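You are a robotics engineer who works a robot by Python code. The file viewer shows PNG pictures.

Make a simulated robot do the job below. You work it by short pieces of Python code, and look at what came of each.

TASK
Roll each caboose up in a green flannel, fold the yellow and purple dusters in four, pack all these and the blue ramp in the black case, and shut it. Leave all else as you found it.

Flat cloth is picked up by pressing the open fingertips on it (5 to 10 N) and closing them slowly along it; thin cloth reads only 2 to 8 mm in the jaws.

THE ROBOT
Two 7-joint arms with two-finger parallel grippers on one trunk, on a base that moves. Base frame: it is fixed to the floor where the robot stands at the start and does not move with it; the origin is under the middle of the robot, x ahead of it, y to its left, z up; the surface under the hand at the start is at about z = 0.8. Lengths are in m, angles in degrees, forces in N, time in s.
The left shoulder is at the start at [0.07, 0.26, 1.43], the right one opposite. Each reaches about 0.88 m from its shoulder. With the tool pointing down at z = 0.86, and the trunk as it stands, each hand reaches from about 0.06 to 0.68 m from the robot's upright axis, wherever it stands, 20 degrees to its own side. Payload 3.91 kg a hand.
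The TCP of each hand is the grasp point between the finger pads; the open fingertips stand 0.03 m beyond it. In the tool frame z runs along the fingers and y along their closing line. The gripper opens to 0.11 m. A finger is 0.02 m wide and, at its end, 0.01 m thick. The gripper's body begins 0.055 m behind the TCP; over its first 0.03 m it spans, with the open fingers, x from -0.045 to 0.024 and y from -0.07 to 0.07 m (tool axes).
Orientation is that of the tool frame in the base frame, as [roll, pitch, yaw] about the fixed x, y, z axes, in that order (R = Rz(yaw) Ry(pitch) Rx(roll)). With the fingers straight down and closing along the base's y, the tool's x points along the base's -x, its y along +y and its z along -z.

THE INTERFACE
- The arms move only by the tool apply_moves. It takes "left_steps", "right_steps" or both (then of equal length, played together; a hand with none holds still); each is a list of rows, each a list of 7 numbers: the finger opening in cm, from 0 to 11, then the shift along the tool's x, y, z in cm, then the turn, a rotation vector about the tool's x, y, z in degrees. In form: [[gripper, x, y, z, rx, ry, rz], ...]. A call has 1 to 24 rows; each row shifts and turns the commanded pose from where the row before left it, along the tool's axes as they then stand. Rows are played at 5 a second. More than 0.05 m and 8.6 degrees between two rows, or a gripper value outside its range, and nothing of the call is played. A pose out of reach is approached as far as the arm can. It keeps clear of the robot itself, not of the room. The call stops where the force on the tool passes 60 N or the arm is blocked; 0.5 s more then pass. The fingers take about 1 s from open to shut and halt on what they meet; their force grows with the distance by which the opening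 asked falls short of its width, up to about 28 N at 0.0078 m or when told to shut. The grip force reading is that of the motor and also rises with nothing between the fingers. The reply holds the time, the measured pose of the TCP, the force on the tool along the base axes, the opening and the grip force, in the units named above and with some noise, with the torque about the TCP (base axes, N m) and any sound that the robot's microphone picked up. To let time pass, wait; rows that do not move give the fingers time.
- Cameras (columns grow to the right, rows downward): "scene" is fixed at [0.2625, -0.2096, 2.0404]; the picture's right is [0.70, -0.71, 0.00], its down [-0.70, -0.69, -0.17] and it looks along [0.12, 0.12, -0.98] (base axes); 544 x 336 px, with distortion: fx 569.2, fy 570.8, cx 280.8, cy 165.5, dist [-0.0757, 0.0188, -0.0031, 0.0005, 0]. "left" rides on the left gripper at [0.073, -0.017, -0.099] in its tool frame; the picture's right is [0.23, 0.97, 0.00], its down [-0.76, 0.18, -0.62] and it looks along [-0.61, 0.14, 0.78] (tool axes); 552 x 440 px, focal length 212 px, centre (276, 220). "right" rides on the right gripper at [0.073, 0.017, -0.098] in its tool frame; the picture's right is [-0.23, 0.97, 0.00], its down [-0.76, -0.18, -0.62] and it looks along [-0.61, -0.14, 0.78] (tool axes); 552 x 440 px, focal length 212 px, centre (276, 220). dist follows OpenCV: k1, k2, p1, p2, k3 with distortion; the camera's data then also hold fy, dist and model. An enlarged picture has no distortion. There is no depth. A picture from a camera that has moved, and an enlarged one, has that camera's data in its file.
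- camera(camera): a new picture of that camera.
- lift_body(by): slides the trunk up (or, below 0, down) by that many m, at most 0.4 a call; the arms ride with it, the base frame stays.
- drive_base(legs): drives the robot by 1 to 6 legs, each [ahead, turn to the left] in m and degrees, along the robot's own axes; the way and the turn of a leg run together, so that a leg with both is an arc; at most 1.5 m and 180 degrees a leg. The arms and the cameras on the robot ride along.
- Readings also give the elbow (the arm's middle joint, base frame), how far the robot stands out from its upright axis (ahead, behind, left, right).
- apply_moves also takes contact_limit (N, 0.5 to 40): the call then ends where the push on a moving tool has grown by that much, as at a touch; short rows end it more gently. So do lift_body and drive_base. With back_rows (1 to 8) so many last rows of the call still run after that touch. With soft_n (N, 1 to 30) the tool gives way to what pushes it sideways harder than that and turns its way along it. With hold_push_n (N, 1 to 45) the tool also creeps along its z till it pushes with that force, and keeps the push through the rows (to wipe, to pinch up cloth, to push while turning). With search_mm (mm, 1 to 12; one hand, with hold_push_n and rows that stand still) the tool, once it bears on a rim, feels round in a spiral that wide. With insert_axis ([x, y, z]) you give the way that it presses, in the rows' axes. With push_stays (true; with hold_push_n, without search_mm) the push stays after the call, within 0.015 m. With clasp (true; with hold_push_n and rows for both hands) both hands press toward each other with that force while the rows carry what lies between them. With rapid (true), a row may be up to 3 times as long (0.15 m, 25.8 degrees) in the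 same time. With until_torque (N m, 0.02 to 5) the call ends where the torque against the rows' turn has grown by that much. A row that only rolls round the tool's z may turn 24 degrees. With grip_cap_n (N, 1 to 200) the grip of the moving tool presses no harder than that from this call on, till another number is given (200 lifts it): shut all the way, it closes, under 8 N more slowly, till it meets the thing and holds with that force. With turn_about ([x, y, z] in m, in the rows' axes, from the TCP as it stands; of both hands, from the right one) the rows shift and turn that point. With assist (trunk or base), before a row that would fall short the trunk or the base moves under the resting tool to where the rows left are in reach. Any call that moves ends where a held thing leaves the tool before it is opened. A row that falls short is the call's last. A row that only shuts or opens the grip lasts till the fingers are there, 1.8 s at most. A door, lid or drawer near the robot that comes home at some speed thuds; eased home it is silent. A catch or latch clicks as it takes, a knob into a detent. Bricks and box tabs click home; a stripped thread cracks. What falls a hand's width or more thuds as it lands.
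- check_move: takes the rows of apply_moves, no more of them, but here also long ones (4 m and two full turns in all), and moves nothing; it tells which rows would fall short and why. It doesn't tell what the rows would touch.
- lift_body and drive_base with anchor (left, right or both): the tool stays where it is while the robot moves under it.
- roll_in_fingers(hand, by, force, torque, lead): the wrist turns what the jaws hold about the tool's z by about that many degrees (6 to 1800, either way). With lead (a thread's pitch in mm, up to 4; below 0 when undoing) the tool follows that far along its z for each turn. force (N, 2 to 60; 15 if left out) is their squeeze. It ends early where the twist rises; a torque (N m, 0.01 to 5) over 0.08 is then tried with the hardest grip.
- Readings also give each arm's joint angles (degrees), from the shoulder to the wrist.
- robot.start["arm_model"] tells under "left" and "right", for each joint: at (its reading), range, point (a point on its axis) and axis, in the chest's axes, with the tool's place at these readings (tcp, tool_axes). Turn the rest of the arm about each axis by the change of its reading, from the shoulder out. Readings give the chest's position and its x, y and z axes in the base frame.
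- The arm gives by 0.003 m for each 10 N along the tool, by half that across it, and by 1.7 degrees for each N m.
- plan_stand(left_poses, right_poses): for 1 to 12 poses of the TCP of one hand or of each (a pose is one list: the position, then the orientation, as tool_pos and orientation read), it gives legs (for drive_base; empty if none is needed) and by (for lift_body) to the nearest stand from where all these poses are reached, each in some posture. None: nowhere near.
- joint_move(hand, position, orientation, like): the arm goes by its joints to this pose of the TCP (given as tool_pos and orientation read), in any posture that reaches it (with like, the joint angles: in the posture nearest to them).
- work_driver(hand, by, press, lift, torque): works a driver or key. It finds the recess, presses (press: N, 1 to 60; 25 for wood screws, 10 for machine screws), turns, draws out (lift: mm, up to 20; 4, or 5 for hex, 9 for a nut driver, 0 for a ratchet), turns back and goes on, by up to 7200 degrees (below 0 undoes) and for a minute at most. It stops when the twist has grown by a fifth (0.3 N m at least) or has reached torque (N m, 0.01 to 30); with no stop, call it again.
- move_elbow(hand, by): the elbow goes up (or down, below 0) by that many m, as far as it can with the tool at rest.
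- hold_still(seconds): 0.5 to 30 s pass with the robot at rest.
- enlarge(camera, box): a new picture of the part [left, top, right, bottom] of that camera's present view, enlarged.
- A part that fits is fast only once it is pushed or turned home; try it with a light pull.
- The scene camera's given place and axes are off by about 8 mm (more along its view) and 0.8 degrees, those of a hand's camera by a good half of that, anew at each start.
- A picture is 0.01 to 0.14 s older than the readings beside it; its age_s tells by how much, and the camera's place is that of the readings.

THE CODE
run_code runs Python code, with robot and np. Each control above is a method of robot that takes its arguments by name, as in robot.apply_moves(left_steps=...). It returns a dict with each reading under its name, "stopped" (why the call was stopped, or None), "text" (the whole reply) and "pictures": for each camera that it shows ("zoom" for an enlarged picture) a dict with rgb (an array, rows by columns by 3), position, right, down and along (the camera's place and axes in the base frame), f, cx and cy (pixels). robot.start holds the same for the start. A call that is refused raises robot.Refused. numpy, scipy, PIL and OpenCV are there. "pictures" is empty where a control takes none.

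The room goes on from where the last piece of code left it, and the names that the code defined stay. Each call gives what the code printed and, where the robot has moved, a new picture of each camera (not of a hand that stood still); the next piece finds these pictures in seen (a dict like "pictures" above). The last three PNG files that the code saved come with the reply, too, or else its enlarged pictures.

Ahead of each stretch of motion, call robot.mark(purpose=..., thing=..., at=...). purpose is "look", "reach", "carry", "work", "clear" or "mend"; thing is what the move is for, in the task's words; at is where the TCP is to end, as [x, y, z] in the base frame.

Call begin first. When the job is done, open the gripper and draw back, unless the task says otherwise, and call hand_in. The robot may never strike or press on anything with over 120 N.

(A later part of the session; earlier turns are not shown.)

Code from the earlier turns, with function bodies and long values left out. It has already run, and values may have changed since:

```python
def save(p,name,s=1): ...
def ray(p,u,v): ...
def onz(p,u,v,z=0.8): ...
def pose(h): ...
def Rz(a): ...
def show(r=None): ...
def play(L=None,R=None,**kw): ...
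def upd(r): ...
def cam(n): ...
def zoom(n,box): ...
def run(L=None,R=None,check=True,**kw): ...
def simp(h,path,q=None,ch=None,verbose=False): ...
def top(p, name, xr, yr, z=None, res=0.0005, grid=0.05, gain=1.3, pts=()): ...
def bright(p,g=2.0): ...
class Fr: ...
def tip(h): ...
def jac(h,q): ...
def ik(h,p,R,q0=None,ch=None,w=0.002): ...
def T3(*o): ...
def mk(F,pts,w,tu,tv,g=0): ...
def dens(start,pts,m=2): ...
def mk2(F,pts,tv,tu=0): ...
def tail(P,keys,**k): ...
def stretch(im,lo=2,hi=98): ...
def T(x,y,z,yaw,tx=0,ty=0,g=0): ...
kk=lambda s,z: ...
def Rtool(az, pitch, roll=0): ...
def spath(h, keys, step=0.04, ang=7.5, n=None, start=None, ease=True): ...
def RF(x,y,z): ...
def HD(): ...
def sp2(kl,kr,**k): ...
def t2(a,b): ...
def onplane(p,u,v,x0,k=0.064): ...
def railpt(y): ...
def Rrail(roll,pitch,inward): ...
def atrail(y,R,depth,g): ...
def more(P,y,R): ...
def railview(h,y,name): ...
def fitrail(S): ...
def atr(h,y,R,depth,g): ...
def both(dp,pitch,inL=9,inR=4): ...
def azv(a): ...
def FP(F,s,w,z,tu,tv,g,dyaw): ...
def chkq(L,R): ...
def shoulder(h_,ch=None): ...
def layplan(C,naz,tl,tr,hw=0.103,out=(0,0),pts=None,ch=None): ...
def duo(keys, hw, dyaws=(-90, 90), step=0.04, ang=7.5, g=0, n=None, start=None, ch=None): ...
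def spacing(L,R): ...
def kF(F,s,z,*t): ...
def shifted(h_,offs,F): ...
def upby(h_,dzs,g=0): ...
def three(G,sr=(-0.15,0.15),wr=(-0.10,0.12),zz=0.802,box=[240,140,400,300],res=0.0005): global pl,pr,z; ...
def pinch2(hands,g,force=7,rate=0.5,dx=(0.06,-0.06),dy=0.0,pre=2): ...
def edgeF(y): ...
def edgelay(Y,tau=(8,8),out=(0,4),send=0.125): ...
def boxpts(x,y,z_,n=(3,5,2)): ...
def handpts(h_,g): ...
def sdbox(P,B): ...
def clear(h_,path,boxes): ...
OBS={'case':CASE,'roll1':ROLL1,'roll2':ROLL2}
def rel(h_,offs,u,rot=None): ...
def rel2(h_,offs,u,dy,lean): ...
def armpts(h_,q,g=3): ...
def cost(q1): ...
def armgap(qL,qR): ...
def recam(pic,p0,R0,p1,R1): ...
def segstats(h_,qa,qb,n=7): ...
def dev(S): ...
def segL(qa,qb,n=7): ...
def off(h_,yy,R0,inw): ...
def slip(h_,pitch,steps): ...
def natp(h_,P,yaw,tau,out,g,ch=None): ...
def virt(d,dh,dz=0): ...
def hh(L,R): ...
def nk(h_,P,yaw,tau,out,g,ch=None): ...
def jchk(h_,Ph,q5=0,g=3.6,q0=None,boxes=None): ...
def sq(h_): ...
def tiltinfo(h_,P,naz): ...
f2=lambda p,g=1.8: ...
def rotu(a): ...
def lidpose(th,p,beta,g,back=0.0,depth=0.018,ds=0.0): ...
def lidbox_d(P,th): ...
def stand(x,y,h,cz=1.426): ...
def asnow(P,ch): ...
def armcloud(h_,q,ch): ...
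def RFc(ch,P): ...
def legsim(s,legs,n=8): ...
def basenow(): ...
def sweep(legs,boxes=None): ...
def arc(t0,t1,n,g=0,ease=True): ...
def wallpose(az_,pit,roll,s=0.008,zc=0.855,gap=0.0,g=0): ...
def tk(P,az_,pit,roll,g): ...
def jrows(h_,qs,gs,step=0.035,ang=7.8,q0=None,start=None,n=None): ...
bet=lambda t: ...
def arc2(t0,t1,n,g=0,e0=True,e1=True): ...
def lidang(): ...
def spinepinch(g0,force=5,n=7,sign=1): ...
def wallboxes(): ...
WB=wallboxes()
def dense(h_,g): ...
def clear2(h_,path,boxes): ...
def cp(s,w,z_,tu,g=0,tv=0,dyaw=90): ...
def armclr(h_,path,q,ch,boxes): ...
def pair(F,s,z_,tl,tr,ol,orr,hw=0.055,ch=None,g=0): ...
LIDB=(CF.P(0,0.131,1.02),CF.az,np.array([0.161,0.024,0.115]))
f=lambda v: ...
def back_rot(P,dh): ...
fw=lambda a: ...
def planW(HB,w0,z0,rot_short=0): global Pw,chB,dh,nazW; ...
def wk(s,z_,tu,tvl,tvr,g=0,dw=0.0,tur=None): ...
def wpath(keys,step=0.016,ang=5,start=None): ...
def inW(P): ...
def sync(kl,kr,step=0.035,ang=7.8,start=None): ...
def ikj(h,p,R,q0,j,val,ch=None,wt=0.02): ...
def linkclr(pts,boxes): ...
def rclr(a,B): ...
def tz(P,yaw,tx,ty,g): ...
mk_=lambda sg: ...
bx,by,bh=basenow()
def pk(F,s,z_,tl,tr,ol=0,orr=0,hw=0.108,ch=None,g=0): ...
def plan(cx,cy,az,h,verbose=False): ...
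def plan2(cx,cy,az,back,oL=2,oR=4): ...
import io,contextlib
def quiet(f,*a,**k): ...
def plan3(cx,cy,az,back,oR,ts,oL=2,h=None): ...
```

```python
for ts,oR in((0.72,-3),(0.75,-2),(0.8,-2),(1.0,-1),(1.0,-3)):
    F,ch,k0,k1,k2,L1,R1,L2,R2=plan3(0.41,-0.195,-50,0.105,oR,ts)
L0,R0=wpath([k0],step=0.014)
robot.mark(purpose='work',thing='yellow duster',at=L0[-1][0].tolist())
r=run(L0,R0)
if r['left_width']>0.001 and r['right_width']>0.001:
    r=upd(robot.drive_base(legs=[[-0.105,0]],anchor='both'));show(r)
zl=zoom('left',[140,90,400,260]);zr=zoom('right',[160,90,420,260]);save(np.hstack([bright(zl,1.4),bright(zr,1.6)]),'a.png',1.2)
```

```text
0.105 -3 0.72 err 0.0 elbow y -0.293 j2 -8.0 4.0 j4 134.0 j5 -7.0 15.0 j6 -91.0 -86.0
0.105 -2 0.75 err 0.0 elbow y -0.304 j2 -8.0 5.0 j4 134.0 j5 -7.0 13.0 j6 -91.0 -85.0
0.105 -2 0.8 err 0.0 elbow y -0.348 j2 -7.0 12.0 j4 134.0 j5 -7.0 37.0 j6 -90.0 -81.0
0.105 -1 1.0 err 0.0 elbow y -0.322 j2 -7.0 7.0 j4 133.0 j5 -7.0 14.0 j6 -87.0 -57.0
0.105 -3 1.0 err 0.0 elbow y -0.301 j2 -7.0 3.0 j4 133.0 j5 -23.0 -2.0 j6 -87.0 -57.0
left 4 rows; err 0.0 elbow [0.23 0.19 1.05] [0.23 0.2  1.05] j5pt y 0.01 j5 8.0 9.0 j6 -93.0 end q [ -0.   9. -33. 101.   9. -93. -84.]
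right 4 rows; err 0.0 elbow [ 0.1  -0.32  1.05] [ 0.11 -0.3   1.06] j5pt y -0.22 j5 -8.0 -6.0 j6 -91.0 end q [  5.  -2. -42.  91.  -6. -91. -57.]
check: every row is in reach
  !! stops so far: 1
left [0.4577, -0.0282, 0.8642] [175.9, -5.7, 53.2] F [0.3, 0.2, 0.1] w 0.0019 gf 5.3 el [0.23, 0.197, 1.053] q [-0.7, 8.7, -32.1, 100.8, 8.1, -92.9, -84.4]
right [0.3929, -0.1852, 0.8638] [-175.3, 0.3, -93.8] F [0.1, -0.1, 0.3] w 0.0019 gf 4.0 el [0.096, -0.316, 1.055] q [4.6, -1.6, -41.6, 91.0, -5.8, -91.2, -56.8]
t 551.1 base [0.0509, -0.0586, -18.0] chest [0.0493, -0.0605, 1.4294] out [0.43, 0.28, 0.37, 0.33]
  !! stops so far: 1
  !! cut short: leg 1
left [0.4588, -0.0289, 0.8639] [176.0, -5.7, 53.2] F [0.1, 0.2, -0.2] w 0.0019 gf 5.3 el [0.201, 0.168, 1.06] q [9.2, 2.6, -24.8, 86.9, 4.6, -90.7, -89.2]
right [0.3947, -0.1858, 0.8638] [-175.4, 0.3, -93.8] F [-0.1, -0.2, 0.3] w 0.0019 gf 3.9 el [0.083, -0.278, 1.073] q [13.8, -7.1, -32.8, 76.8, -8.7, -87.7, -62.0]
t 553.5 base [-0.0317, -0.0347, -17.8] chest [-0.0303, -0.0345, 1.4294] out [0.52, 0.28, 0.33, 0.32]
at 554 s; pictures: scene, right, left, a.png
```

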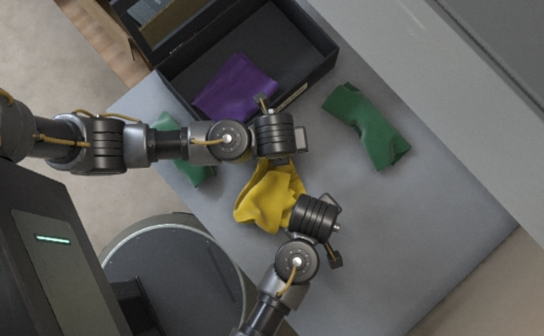

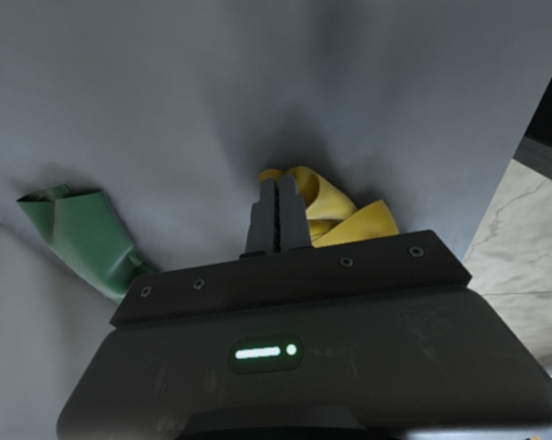

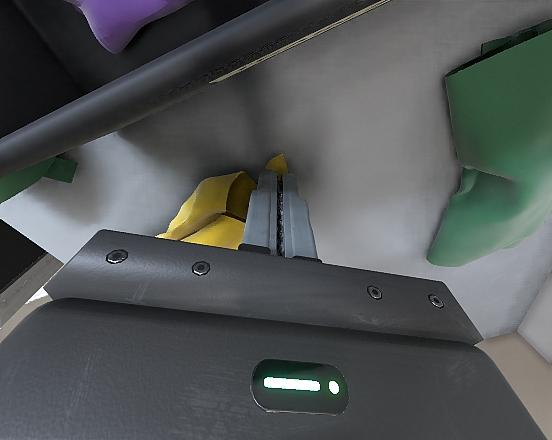

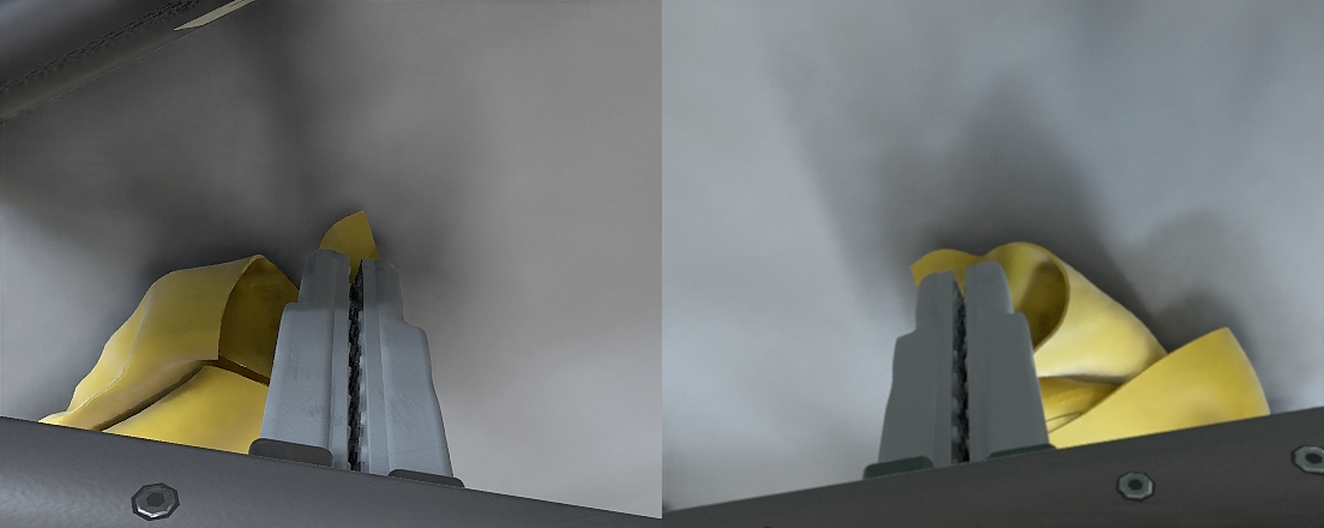

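```python
print([l for l in r['text'].split('\n') if 'short' in l or 'stop' in l or 'sound' in l])
def simq(h_,P,q=None):
    Q=[];E=[];er=0
    for a,B,g in P:
        q,e,ea,pts=ik(h_,a,B,q);Q.append(q);E.append(pts[3]);er=max(er,e)
    Q=np.array(Q);E=np.array(E);print(h_,'err',round(er,4),'elbow',E.min(0).round(2),E.max(0).round(2),'j2',Q[:,1].min().round(),Q[:,1].max().round(),'j4',Q[:,3].max().round(),'j5',Q[:,4].min().round(),Q[:,4].max().round(),'j6',Q[:,5].min().round(),Q[:,5].max().round());return q
def plan4(cx,cy,az,oR,oL=2):
    F=Fr(np.array([cx,cy,0.]),azv(az))
    top_=pk(F,0.088,1.105,66,66,oL,oR)
    c0=(tip('left')+tip('right'))/2;ct=F.P(0.085,0,0)
    F1=Fr(np.array([c0[0]+0.015,c0[1]-0.02,0.]),azv(-25));F2=Fr(np.array([*(0.5*(c0+ct)[:2]+[0.018,-0.01]),0.]),azv((-25+az)/2))
    k1=[pk(F1,0,0.90,22,22,oL,oR*.3,hw=0.095),pk(F2,0,1.0,47,47,oL,oR*.7,hw=0.104),top_]
    L1,R1=wpath(k1,step=0.03,ang=7)
    k2=[pk(F,0.062,1.075,61,61,oL,oR),pk(F,-0.005,1.012,49,49,oL,oR*.8),pk(F,-0.075,0.945,35,35,oL,oR*.6),pk(F,-0.05,0.922,28,28,oL,oR*.5),pk(F,0.01,0.872,17,17,oL,oR*.3),pk(F,0.055,0.81,4,4,oL/2,oR*.1)]
    L2,R2=wpath(k2,step=0.025,ang=7,start=top_)
    simq('left',L1+L2);simq('right',R1+R2);armclr('left',L1+L2,None,None,{'lid':LIDB});clear('left',L1+L2,OBS);print(chkq(L1,R1),chkq(L1[::3]+L2,R1[::3]+R2))
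    return F,L1,R1,k2
for oR in(-1,-3,-5):F,L1,R1,k2=plan4(0.415,-0.195,-50,oR)
```

```text
['stops so far: 1', 'cut short: leg 1']
left err 0.0 elbow [0.15 0.03 1.05] [0.3  0.23 1.14] j2 -13.0 10.0 j4 117.0 j5 1.0 11.0 j6 -90.0 -55.0
right err 0.0 elbow [-0.14 -0.33  1.05] [ 0.07 -0.25  1.07] j2 -6.0 10.0 j4 134.0 j5 -8.0 6.0 j6 -87.0 -57.0
  left err 0.0 j2 margin 1.7 {'lid': 0.133} j5 1.0 11.0 j6 -90.0 j4 117.0 end [ 33. -13. -20.  40.   1. -71. -99.] el [0.3  0.03 1.14]
left {'case': (0.008, 1), 'roll1': (0.03, 32), 'roll2': (0.097, 1), 'wall': 0.243, 'minz': 0.8092}
every row is in reach every row is in reach
left err 0.0 elbow [0.15 0.03 1.05] [0.3  0.23 1.14] j2 -13.0 10.0 j4 117.0 j5 1.0 11.0 j6 -90.0 -55.0
right err 0.0 elbow [-0.14 -0.31  1.05] [ 0.07 -0.23  1.07] j2 -7.0 6.0 j4 134.0 j5 -21.0 -3.0 j6 -87.0 -56.0
  left err 0.0 j2 margin 1.7 {'lid': 0.133} j5 1.0 11.0 j6 -90.0 j4 117.0 end [ 33. -13. -20.  40.   1. -71. -99.] el [0.3  0.03 1.14]
left {'case': (0.008, 1), 'roll1': (0.03, 32), 'roll2': (0.097, 1), 'wall': 0.243, 'minz': 0.8092}
every row is in reach every row is in reach
left err 0.0 elbow [0.15 0.03 1.05] [0.3  0.23 1.14] j2 -13.0 10.0 j4 117.0 j5 1.0 11.0 j6 -90.0 -55.0
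right err 0.0 elbow [-0.13 -0.32  1.05] [ 0.07 -0.23  1.07] j2 -7.0 3.0 j4 134.0 j5 -42.0 -4.0 j6 -87.0 -55.0
  left err 0.0 j2 margin 1.7 {'lid': 0.133} j5 1.0 11.0 j6 -90.0 j4 117.0 end [ 33. -13. -20.  40.   1. -71. -99.] el [0.3  0.03 1.14]
left {'case': (0.008, 1), 'roll1': (0.03, 32), 'roll2': (0.097, 1), 'wall': 0.243, 'minz': 0.8092}
every row is in reach every row is in reach
at 554 s; pictures: scene
```

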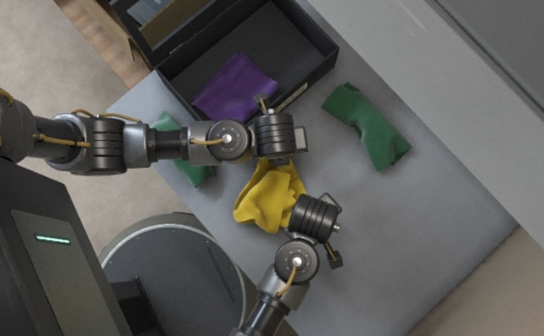

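```python
F,L1,R1,k2=plan4(0.415,-0.195,-50,-2)
o=clear2('left',L1,WB);print(hh(L1,R1))
assert o['front'][0]>0.007
robot.mark(purpose='work',thing='yellow duster',at=L1[-1][0].tolist())
r=run(L1,R1)
pl=cam('left');pr=cam('right')
save(np.rot90(bright(pl,1.3),1),'l.png',1.4);save(np.rot90(bright(pr,1.5),-1),'r.png',1.4)
```

```text
left err 0.0 elbow [0.15 0.03 1.05] [0.3  0.23 1.14] j2 -13.0 10.0 j4 117.0 j5 1.0 11.0 j6 -90.0 -55.0
right err 0.0 elbow [-0.15 -0.32  1.05] [ 0.07 -0.24  1.07] j2 -6.0 8.0 j4 134.0 j5 -11.0 -2.0 j6 -87.0 -57.0
  left err 0.0 j2 margin 1.7 {'lid': 0.133} j5 1.0 11.0 j6 -90.0 j4 117.0 end [ 33. -13. -20.  40.   1. -71. -99.] el [0.3  0.03 1.14]
left {'case': (0.008, 1), 'roll1': (0.03, 32), 'roll2': (0.097, 1), 'wall': 0.243, 'minz': 0.8092}
every row is in reach every row is in reach
left {'near': (0.038, 1), 'far': (0.179, 1), 'front': (0.018, 1), 'back': (0.193, 2), 'lid': (0.182, 4), 'minz': 0.8406}
[0.052 0.072 0.093 0.116 0.13  0.139 0.148 0.156 0.161 0.165 0.167 0.167
 0.165 0.165]
left 14 rows; err 0.0 elbow [0.16 0.15 1.05] [0.22 0.19 1.07] j5pt y -0.02 j5 5.0 9.0 j6 -90.0 end q [ 12.   1. -31. 110.   9. -55. -92.]
right 14 rows; err 0.0 elbow [-0.09 -0.32  1.05] [ 0.07 -0.28  1.07] j5pt y -0.33 j5 -10.0 -2.0 j6 -87.0 end q [-10.   6. -13. 134.  -5. -57. -59.]
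check: every row is in reach
  !! stops so far: 1
left [0.5322, -0.1746, 1.1176] [114.1, -3.8, 48.7] F [-0.8, -0.7, 0.6] w 0.0019 gf 5.6 el [0.217, 0.152, 1.065] q [12.6, 1.6, -31.6, 110.4, 8.8, -55.2, -90.5]
right [0.3609, -0.3291, 1.1179] [-115.8, 22.0, -102.3] F [1.1, 0.8, 0.3] w 0.0019 gf 4.1 el [-0.089, -0.316, 1.052] q [-10.3, 5.0, -13.1, 134.3, -5.6, -56.7, -59.8]
t 557.5 base [-0.0317, -0.0347, -17.8] chest [-0.0311, -0.0343, 1.4291] out [0.61, 0.28, 0.33, 0.35]
at 558 s; pictures: scene, right, left, l.png, r.png
```

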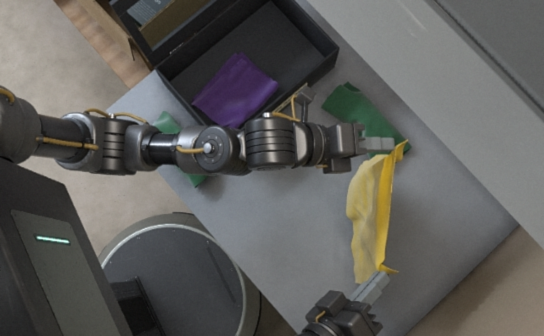

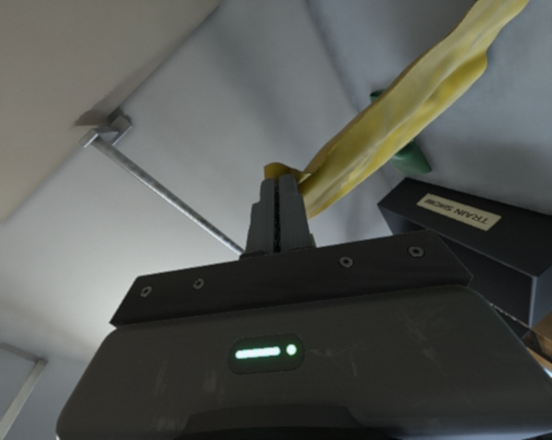

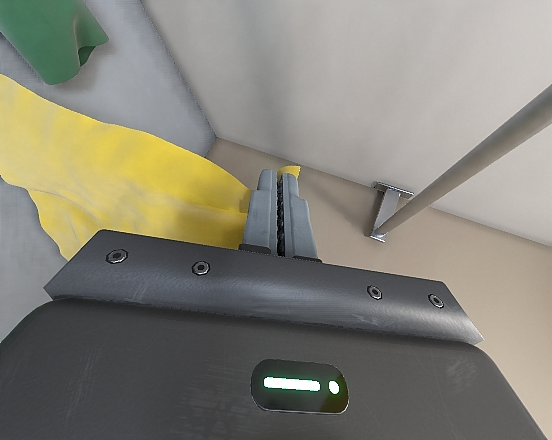

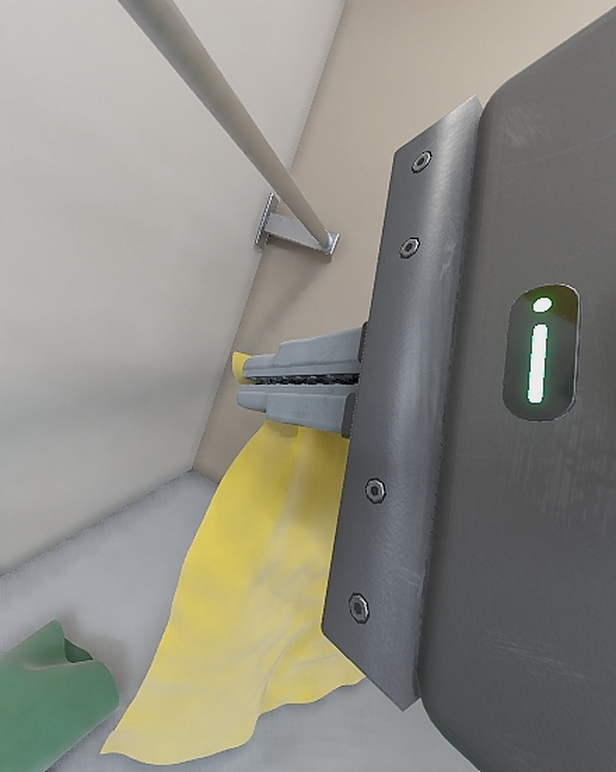

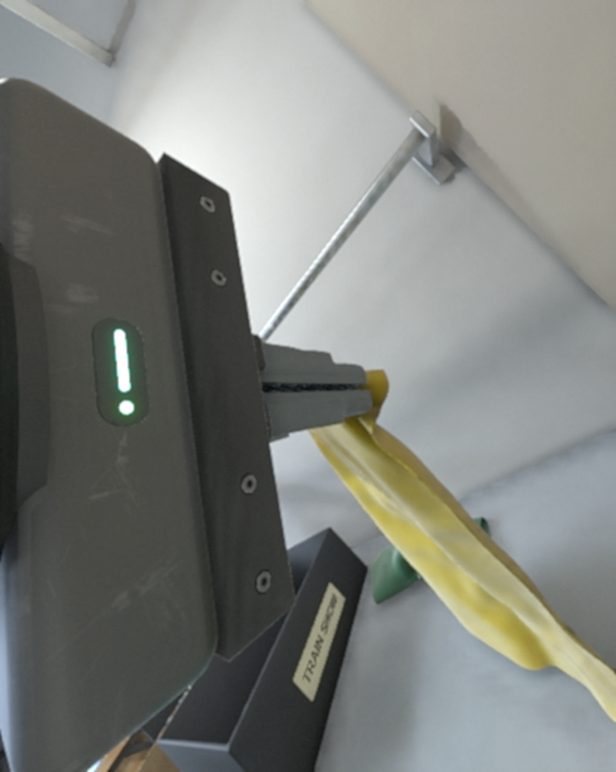

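```python
z=zoom('scene',[310,125,440,305]);save(z,'a.png',1.6)
def onpl(p,u,v,P0,n):
    o,d=ray(p,u,v);return o+d*((np.array(P0)-o)@n)/(d@n)
zl=zoom('left',[0,50,140,270]);save(bright(zl,1.2),'b.png',1.4)
print(F.loc(tip('left')),F.loc(tip('right')),z['rgb'].shape,zl['rgb'].shape)
```

```text
[0.0867 0.1078 1.1054] [ 0.0863 -0.1073  1.1058] (333, 544, 3) (440, 552, 3)
at 560 s; pictures: a.png, b.png
```

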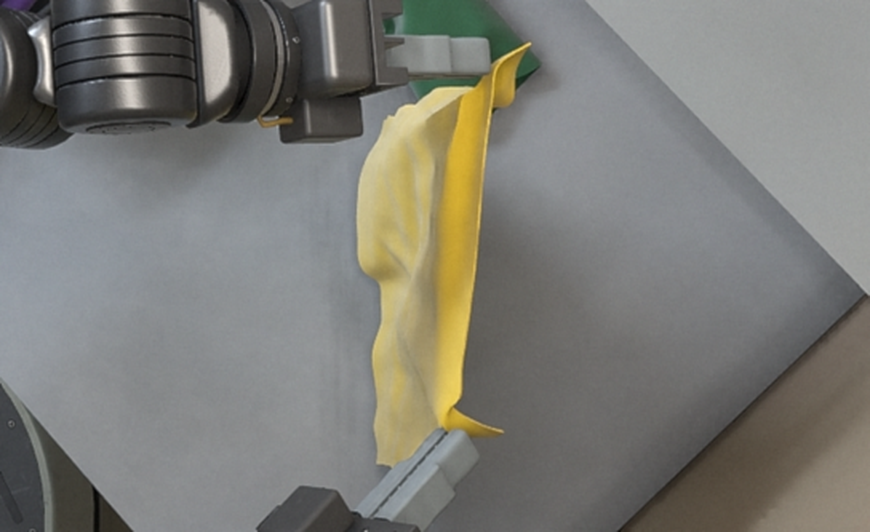

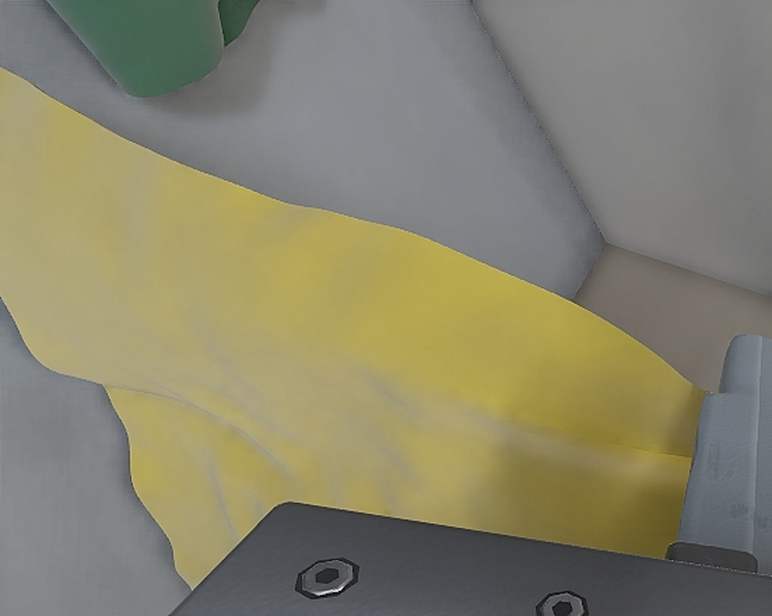

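```python
for u,v in[(378,463),(373,360),(380,285),(358,255),(360,180),(385,118),(440,87)]:
    print((u,v),F.loc(onz(z,u/1.6,v/1.6,0.803)),F.loc(onz(z,u/1.6,v/1.6,0.83)))
pl=cam('left');pr=cam('right')
for u,v in[(2,76),(12,180),(38,224),(60,255)]:print('L',F.loc(onz(pl,u,v,0.803)),F.loc(onz(pl,u,v,0.83)))
save(pl,'a.png',1.5);save(pr,'b.png',1.5)
```

```text
(378, 463) [ 0.0844 -0.1256  0.803 ] [ 0.0807 -0.1253  0.83  ]
(373, 360) [ 0.0763 -0.0527  0.803 ] [ 0.0728 -0.054   0.83  ]
(380, 285) [0.0781 0.0021 0.803 ] [ 0.0746 -0.0005  0.83  ]
(358, 255) [0.0607 0.0227 0.803 ] [0.0575 0.0197 0.83  ]
(360, 180) [0.0586 0.0784 0.803 ] [0.0555 0.0741 0.83  ]
(385, 118) [0.0743 0.1266 0.803 ] [0.0708 0.1213 0.83  ]
(440, 87) [0.1139 0.1537 0.803 ] [0.1096 0.1478 0.83  ]
L [0.0824 0.1177 0.803 ] [0.0721 0.1207 0.83  ]
L [0.0627 0.0137 0.803 ] [0.054  0.0249 0.83  ]
L [ 0.0704 -0.0491  0.803 ] [ 0.0611 -0.033   0.83  ]
L [ 0.0813 -0.1086  0.803 ] [ 0.0711 -0.0878  0.83  ]
at 560 s; pictures: a.png, b.png
```

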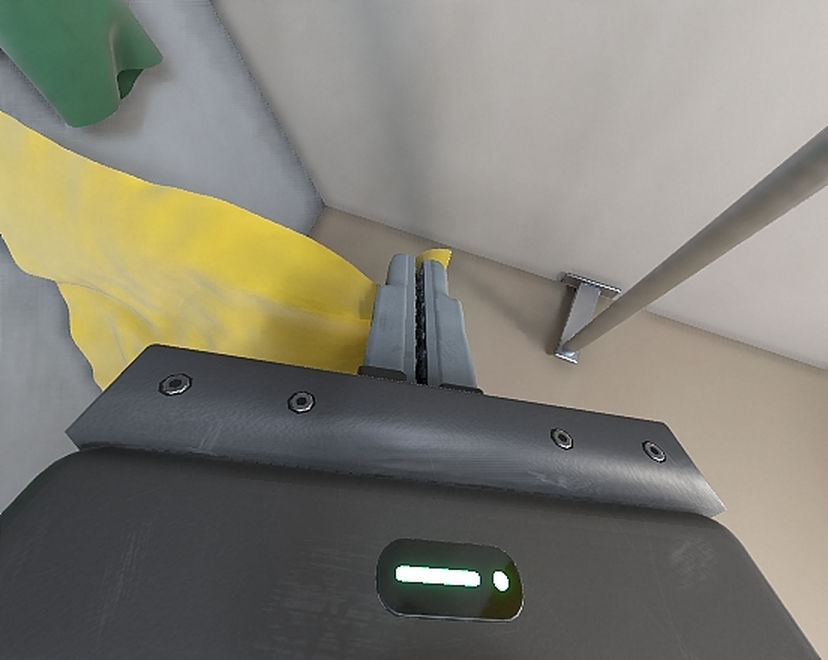

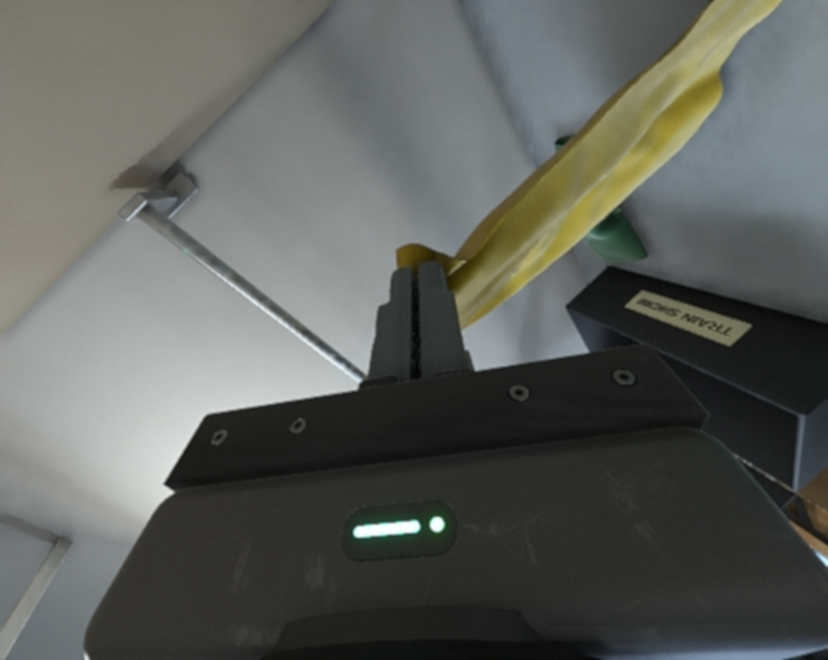

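```python
oL,oR=2,-2
k2=[pk(F,0.048,1.103,65,65,oL,oR),pk(F,0.018,1.078,61,61,oL,oR),pk(F,-0.035,1.018,50,50,oL,oR*.8),pk(F,-0.08,0.96,38,38,oL,oR*.6),pk(F,-0.06,0.935,31,31,oL,oR*.5),pk(F,-0.005,0.895,21,21,oL,oR*.3)]
L2,R2=wpath(k2,step=0.022,ang=6)
simq('left',L2);simq('right',R2);armclr('left',L2,None,None,{'lid':LIDB});clear('left',L2,OBS);clear('right',R2,OBS);t=chkq(L2,R2);print(t,len(L2))
if t.startswith('every'):
    robot.mark(purpose='work',thing='yellow duster',at=pk(F,0.05,0.81,4,4)[0][0].tolist())
    r=run(L2,R2)
    three(F,(-0.14,0.14),(-0.18,0.18),box=[250,130,440,300],res=0.0007)
```

```text
left err 0.0 elbow [0.14 0.13 1.05] [0.21 0.24 1.06] j2 -3.0 11.0 j4 121.0 j5 8.0 16.0 j6 -81.0 -56.0
right err 0.0 elbow [-0.15 -0.34  1.05] [-0.05 -0.29  1.06] j2 1.0 11.0 j4 138.0 j5 -18.0 -6.0 j6 -84.0 -57.0
  left err 0.0 j2 margin 7.0 {'lid': 0.131} j5 8.0 16.0 j6 -81.0 j4 121.0 end [  11.   -3.  -26.   91.    8.  -81. -102.] el [0.2  0.13 1.06]
left {'case': (0.066, 14), 'roll1': (0.092, 17), 'roll2': (0.142, 13), 'wall': 0.298, 'minz': 0.8912}
right {'case': (0.245, 15), 'roll1': (0.244, 17), 'roll2': (0.252, 14), 'wall': 0.075, 'minz': 0.8903}
every row is in reach 17
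left 17 rows; err 0.0 elbow [0.14 0.13 1.05] [0.21 0.24 1.06] j5pt y -0.03 j5 8.0 16.0 j6 -81.0 end q [  11.   -3.  -26.   91.    8.  -81. -102.]
right 17 rows; err 0.0 elbow [-0.15 -0.34  1.05] [-0.05 -0.29  1.06] j5pt y -0.32 j5 -18.0 -6.0 j6 -84.0 end q [ -6.   1. -18. 111. -18. -84. -23.]
check: every row is in reach
  !! stops so far: 1
left [0.4857, -0.1153, 0.923] [159.5, -5.7, 41.9] F [0.2, 0.0, 0.1] w 0.0019 gf 4.9 el [0.204, 0.134, 1.065] q [11.3, -2.0, -26.6, 91.2, 6.6, -81.3, -100.7]
right [0.3169, -0.2625, 0.9237] [-168.0, 17.4, -136.4] F [-0.1, -0.2, 0.6] w 0.0019 gf 4.0 el [-0.05, -0.296, 1.05] q [-5.5, 0.4, -16.0, 110.9, -27.0, -84.2, -16.7]
t 564.0 base [-0.0317, -0.0347, -17.8] chest [-0.0317, -0.0341, 1.4294] out [0.55, 0.28, 0.32, 0.32]
at 564 s; pictures: scene, right, left, a.png
```

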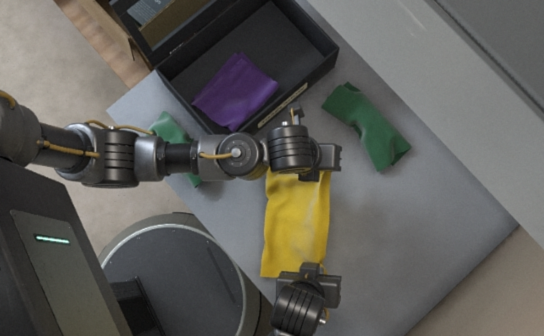

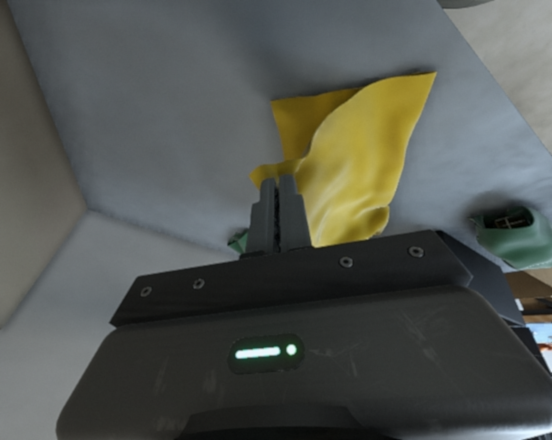

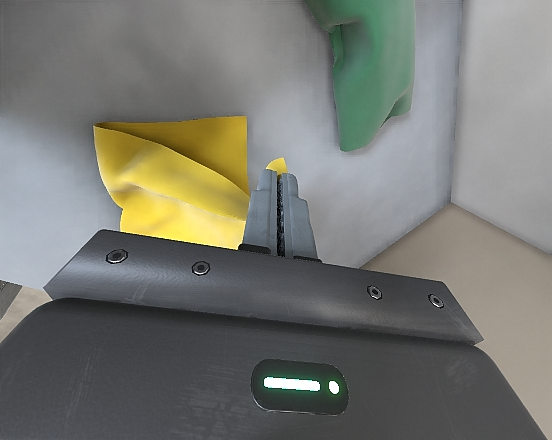

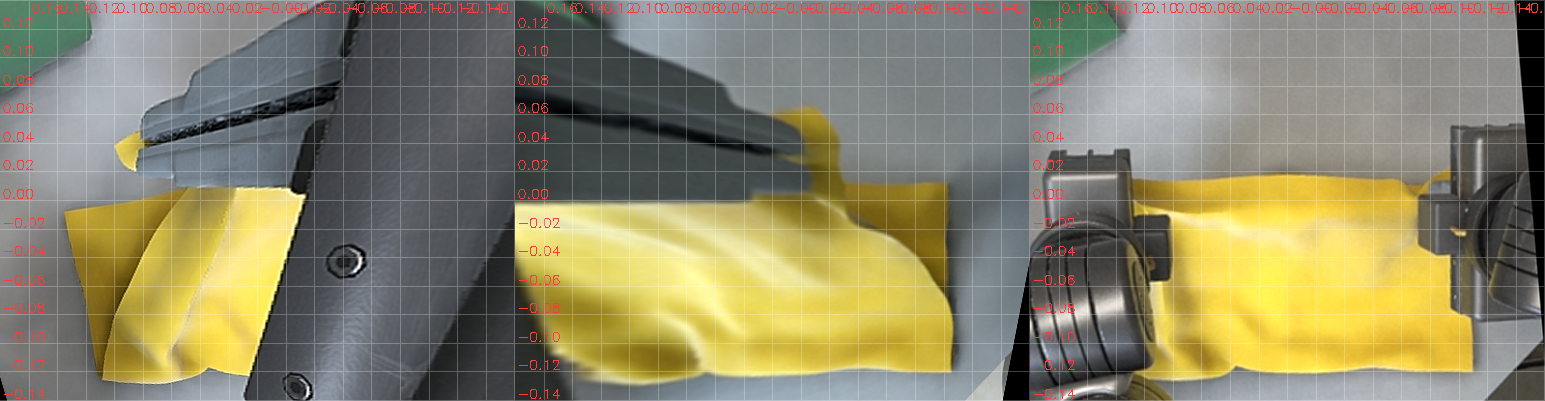

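```python
cL=onz(pl,246.5,116,0.801);cR=onz(pr,271.5,100,0.801);print(F.loc(cL),F.loc(cR),np.linalg.norm(cL-cR))
print(F.loc(onz(pl,94,125,0.805)),F.loc(onz(pr,436,72,0.805)))
dv=cL-cR;G=Fr(np.array([*((cL+cR)/2)[:2],0.]),azv(np.degrees(np.arctan2(dv[1],dv[0]))-90));print(G.O,G.az)
for tr in(0.6,0.8,1.0):
    k3=[pk(G,-0.075,0.925,27,27*tr,2,-1),pk(G,-0.135,0.93,29,29*tr,2,-1),pk(G,-0.112,0.905,24,24*tr,2,-1),pk(G,-0.062,0.865,14,14*tr,2,-1),pk(G,-0.034,0.825,5,5,1,0)]
    L3,R3=wpath(k3,step=0.022,ang=6);print(tr,len(L3));simq('left',L3);simq('right',R3);print(chkq(L3,R3))
armclr('left',L3,None,None,{'lid':LIDB});clear('left',L3,OBS);clear2('left',L3,WB)
```

```text
[-0.0074  0.1346  0.801 ] [ 0.011  -0.1225  0.801 ] 0.25777465051210435
[-0.1248  0.1097  0.805 ] [-0.1189 -0.1263  0.805 ]
[ 0.4208 -0.1925  0.    ] -45.904642588613115
0.6 15
left err 0.0 elbow [0.12 0.11 1.05] [0.22 0.27 1.07] j2 -5.0 13.0 j4 121.0 j5 6.0 13.0 j6 -86.0 -80.0
right err 0.0 elbow [-0.1  -0.3   1.05] [ 0.   -0.24  1.06] j2 -7.0 -1.0 j4 123.0 j5 -30.0 -27.0 j6 -96.0 -86.0
every row is in reach
0.8 15
left err 0.0 elbow [0.12 0.11 1.05] [0.22 0.27 1.07] j2 -5.0 13.0 j4 121.0 j5 6.0 13.0 j6 -86.0 -80.0
right err 0.0 elbow [-0.12 -0.3   1.05] [ 0.   -0.25  1.06] j2 -4.0 -1.0 j4 124.0 j5 -30.0 -27.0 j6 -91.0 -85.0
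every row is in reach
1.0 15
left err 0.0 elbow [0.12 0.11 1.05] [0.22 0.27 1.07] j2 -5.0 13.0 j4 121.0 j5 6.0 13.0 j6 -86.0 -80.0
right err 0.0 elbow [-0.13 -0.31  1.05] [-0.   -0.27  1.06] j2 -1.0 8.0 j4 125.0 j5 -29.0 -25.0 j6 -89.0 -79.0
every row is in reach
  left err 0.0 j2 margin 5.1 {'lid': 0.152} j5 6.0 13.0 j6 -86.0 j4 121.0 end [  14.   -5.  -22.   75.    6.  -85. -102.] el [0.22 0.11 1.07]
left {'case': (0.034, 11), 'roll1': (0.085, 15), 'roll2': (0.107, 10), 'wall': 0.312, 'minz': 0.824}
left {'near': (0.044, 10), 'far': (0.161, 15), 'front': (0.044, 11), 'back': (0.199, 7), 'lid': (0.16, 7), 'minz': 0.824}
at 564 s; pictures: scene
```

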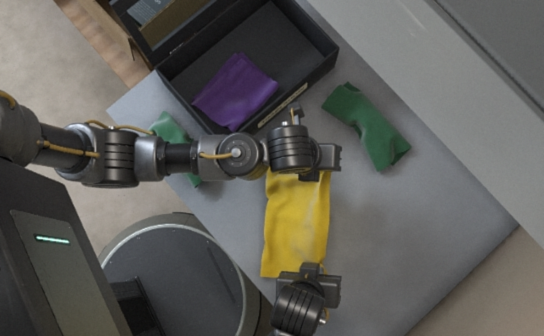

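```python
k3=[pk(G,-0.075,0.925,28,28,2,-1),pk(G,-0.135,0.93,31,31,2,-1),pk(G,-0.114,0.905,25,25,2,-1),pk(G,-0.068,0.868,15,15,2,-1),pk(G,-0.042,0.836,8,8,1,0)]
L3,R3=wpath(k3,step=0.022,ang=6)
robot.mark(purpose='work',thing='yellow duster',at=L3[-1][0].tolist())
r=run(L3,R3)
three(G,(-0.2,0.06),(-0.17,0.17),box=[235,130,425,300],res=0.00065)
```

```text
left 14 rows; err 0.0 elbow [0.12 0.12 1.05] [0.2  0.28 1.07] j5pt y -0.03 j5 7.0 15.0 j6 -86.0 end q [  11.   -4.  -22.   81.    7.  -85. -102.]
right 14 rows; err 0.0 elbow [-0.13 -0.33  1.05] [-0.02 -0.28  1.06] j5pt y -0.3 j5 -29.0 -19.0 j6 -88.0 end q [ -0.   0. -23.  97. -22. -88. -17.]
check: every row is in reach
  !! stops so far: 1
left [0.4665, -0.085, 0.865] [172.2, -1.8, 44.4] F [0.6, -0.4, 0.5] w 0.0019 gf 4.6 el [0.203, 0.125, 1.066] q [11.5, -3.8, -21.6, 81.3, 3.3, -85.4, -99.1]
right [0.3106, -0.2386, 0.8652] [-175.8, 6.4, -135.4] F [0.4, 0.0, 0.5] w 0.0019 gf 3.9 el [-0.015, -0.299, 1.051] q [-0.1, -0.2, -22.4, 96.3, -24.9, -88.5, -15.0]
t 567.6 base [-0.0317, -0.0347, -17.8] chest [-0.0314, -0.0344, 1.4294] out [0.54, 0.28, 0.32, 0.32]
at 568 s; pictures: scene, right, left, a.png
```

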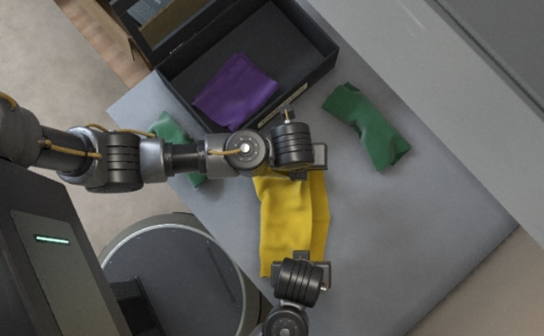

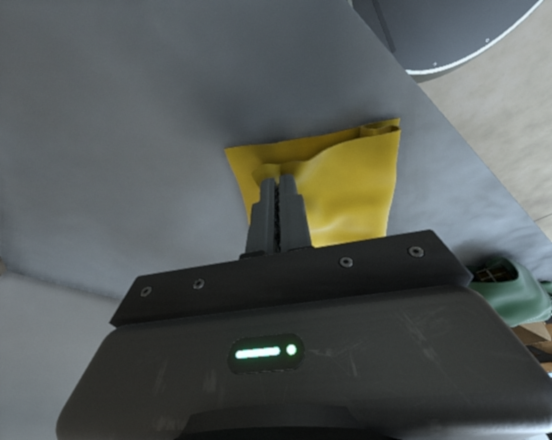

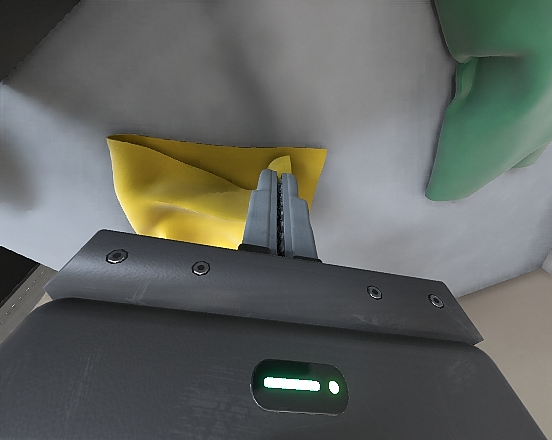

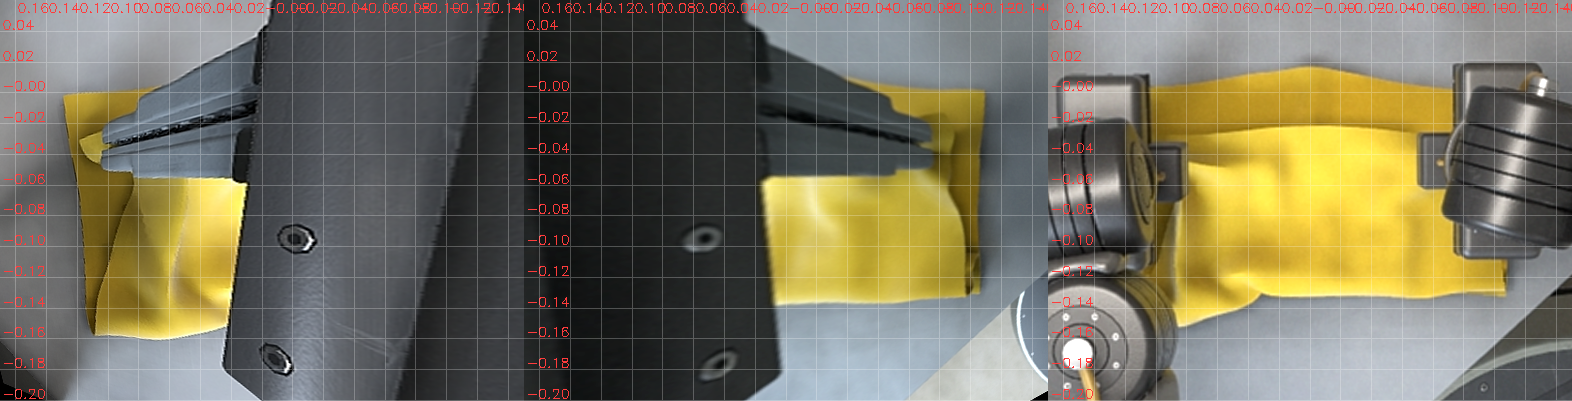

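```python
k3=[pk(G,-0.07,0.905,21,21,2,-1),pk(G,-0.108,0.958,34,34,2,-1),pk(G,-0.145,0.948,35,35,2,-1),pk(G,-0.172,0.922,31,31,2,-1),pk(G,-0.125,0.916,27,27,2,-1),pk(G,-0.072,0.882,17,17,2,-1),pk(G,-0.040,0.836,8,8,1,0)]
L3,R3=wpath(k3,step=0.02,ang=6);simq('left',L3);simq('right',R3);t=chkq(L3,R3);print(t,len(L3))
armclr('left',L3,None,None,{'lid':LIDB});clear('left',L3,OBS);clear2('left',L3,WB)
if t.startswith('every'):
    robot.mark(purpose='mend',thing='yellow duster',at=L3[-1][0].tolist())
    r=run(L3,R3)
    three(G,(-0.2,0.06),(-0.17,0.17),box=[235,130,425,300],res=0.00065)
```

```text
left err 0.0 elbow [0.11 0.12 1.05] [0.2  0.34 1.08] j2 -4.0 27.0 j4 126.0 j5 4.0 27.0 j6 -86.0 -74.0
right err 0.0001 elbow [-0.18 -0.3   1.05] [-0.02 -0.21  1.08] j2 -7.0 4.0 j4 129.0 j5 -37.0 3.0 j6 -89.0 -73.0
every row is in reach 21
  left err 0.0 j2 margin 6.0 {'lid': 0.138} j5 4.0 27.0 j6 -86.0 j4 126.0 end [ 12.  -4. -22.  81.   4. -85. -99.] el [0.2  0.12 1.07]
left {'case': (0.022, 12), 'roll1': (0.101, 21), 'roll2': (0.085, 12), 'wall': 0.324, 'minz': 0.8345}
left {'near': (0.03, 12), 'far': (0.17, 21), 'front': (0.029, 12), 'back': (0.172, 12), 'lid': (0.135, 12), 'minz': 0.8345}
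left 21 rows; err 0.0 elbow [0.11 0.12 1.05] [0.2  0.34 1.08] j5pt y -0.03 j5 4.0 27.0 j6 -86.0 end q [ 12.  -4. -22.  81.   4. -85. -99.]
right 21 rows; err 0.0001 elbow [-0.18 -0.3   1.05] [-0.02 -0.21  1.08] j5pt y -0.28 j5 -37.0 3.0 j6 -89.0 end q [ -1.   0. -29.  97.   3. -88. -37.]
check: every row is in reach
  !! stops so far: 1
left [0.4669, -0.0865, 0.8662] [172.0, -2.0, 44.4] F [0.4, 0.4, 0.2] w 0.0019 gf 4.6 el [0.207, 0.128, 1.066] q [11.9, -3.1, -21.3, 81.3, -3.5, -85.4, -92.6]
right [0.3127, -0.2393, 0.8657] [-175.3, 6.7, -135.5] F [-0.1, 0.0, 0.4] w 0.0019 gf 4.6 el [-0.019, -0.298, 1.051] q [-0.5, 0.4, -31.2, 96.9, 12.6, -88.0, -43.7]
t 573.0 base [-0.0317, -0.0347, -17.8] chest [-0.0315, -0.0341, 1.4295] out [0.54, 0.28, 0.32, 0.33]
at 573 s; pictures: scene, a.png
```

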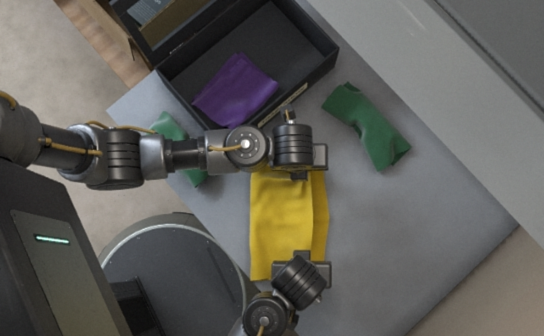

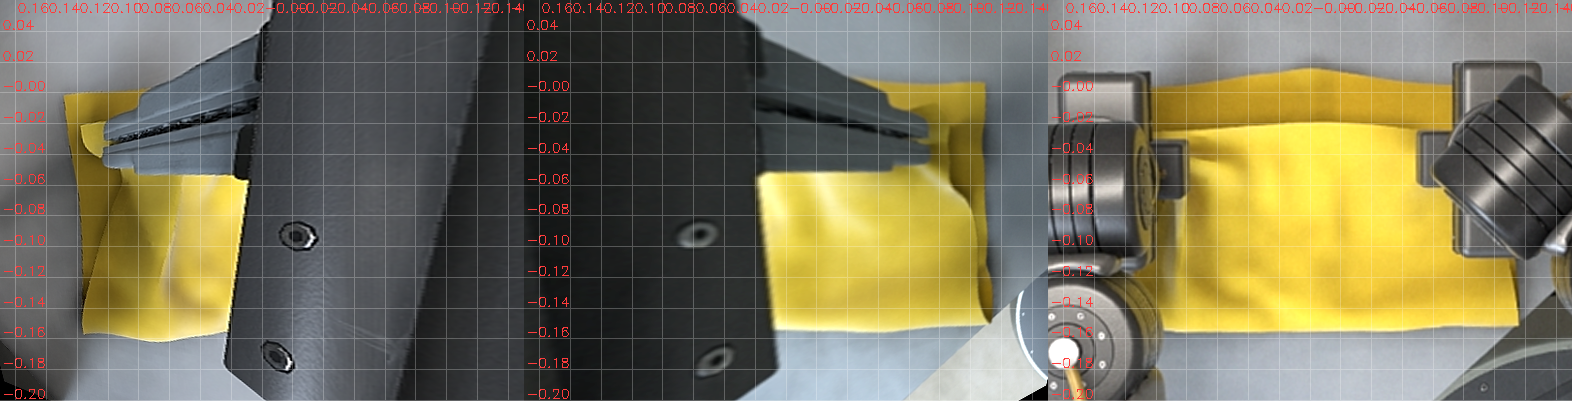

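```python
L,R=wpath([pk(G,-0.031,0.818,4,4,0,0,hw=0.111),pk(G,-0.028,0.8065,1.5,1.5,0,0,hw=0.112)],step=0.013,ang=4)
robot.mark(purpose='work',thing='yellow duster',at=L[-1][0].tolist())
r=run(L,R)
print(pose('left')[1][:,1]@azv(G.az),pose('right')[1][:,1]@azv(G.az))
gs=[0.7,1.2,1.7,2.2,2.6]
mk_=lambda sg:[[0,0,0,0,0,0,0]]*3+[[g,0,sg*0.23 if i>0 else 0,0,0,0,0] for i,g in enumerate(gs)]+[[2.6,0,sg*0.23,0,0,0,0]]
r=play(L=mk_(1),R=mk_(-1),hold_push_n=3);show(r);print(G.loc(tip('left')),G.loc(tip('right')))
three(G,(-0.2,0.06),(-0.17,0.17),box=[235,130,425,300],res=0.00065)
zl=zoom('left',[180,110,380,240]);zr=zoom('right',[180,110,380,240]);save(np.hstack([bright(zl,1.5),bright(zr,1.7)]),'b.png',1.2)
```

```text
left 4 rows; err 0.0 elbow [0.21 0.1  1.07] [0.24 0.12 1.08] j5pt y -0.04 j5 -4.0 -4.0 j6 -85.0 end q [ 18.  -6. -19.  66.  -4. -84. -94.]
right 4 rows; err 0.0 elbow [-0.01 -0.3   1.05] [ 0.01 -0.29  1.05] j5pt y -0.25 j5 12.0 12.0 j6 -89.0 end q [  3.  -2. -28.  87.  12. -89. -45.]
check: every row is in reach
  !! stops so far: 1
  !! stopped in row 4 (left hand): the held thing left the tool; the commanded pose is now the measured one
STOPPED: stopped in row 4 (left hand): the held thing left the tool; the commanded pose is now the measured one
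left [0.4814, -0.095, 0.8364] [178.6, -0.1, 44.3] F [0.2, 0.6, 0.3] w 0.0 gf 0.0 el [0.239, 0.099, 1.083] q [18.3, -6.0, -18.6, 66.1, -4.5, -83.9, -93.6]
right [0.3194, -0.2506, 0.8368] [-179.3, 1.2, -135.8] F [-0.5, -0.1, 1.8] w 0.0019 gf 4.3 el [0.009, -0.292, 1.054] q [3.1, -1.9, -28.3, 87.0, 11.2, -89.3, -45.1]
t 574.2 base [-0.0317, -0.0347, -17.8] chest [-0.0314, -0.0344, 1.4296] out [0.57, 0.28, 0.32, 0.32]
0.9996952655222991 -0.9999241692740067
  !! stops so far: 1
left [0.4893, -0.1031, 0.8327] [178.6, 0.0, 44.4] F [-0.1, 0.5, 1.7] w 0.0254 gf 0.0 el [0.25, 0.091, 1.089] q [20.4, -6.7, -18.7, 62.0, -4.5, -82.1, -93.3]
right [0.3274, -0.2584, 0.8327] [-179.3, 1.2, -135.8] F [-0.5, 0.1, 1.7] w 0.0262 gf 0.7 el [0.016, -0.291, 1.055] q [4.1, -2.6, -26.3, 84.9, 10.4, -88.4, -46.1]
t 577.8 base [-0.0317, -0.0347, -17.8] chest [-0.0314, -0.0343, 1.4295] out [0.58, 0.28, 0.32, 0.32]
[-0.0158  0.1114  0.8027] [-0.0172 -0.1123  0.8027]
at 578 s; pictures: scene, right, left, a.png, b.png
```

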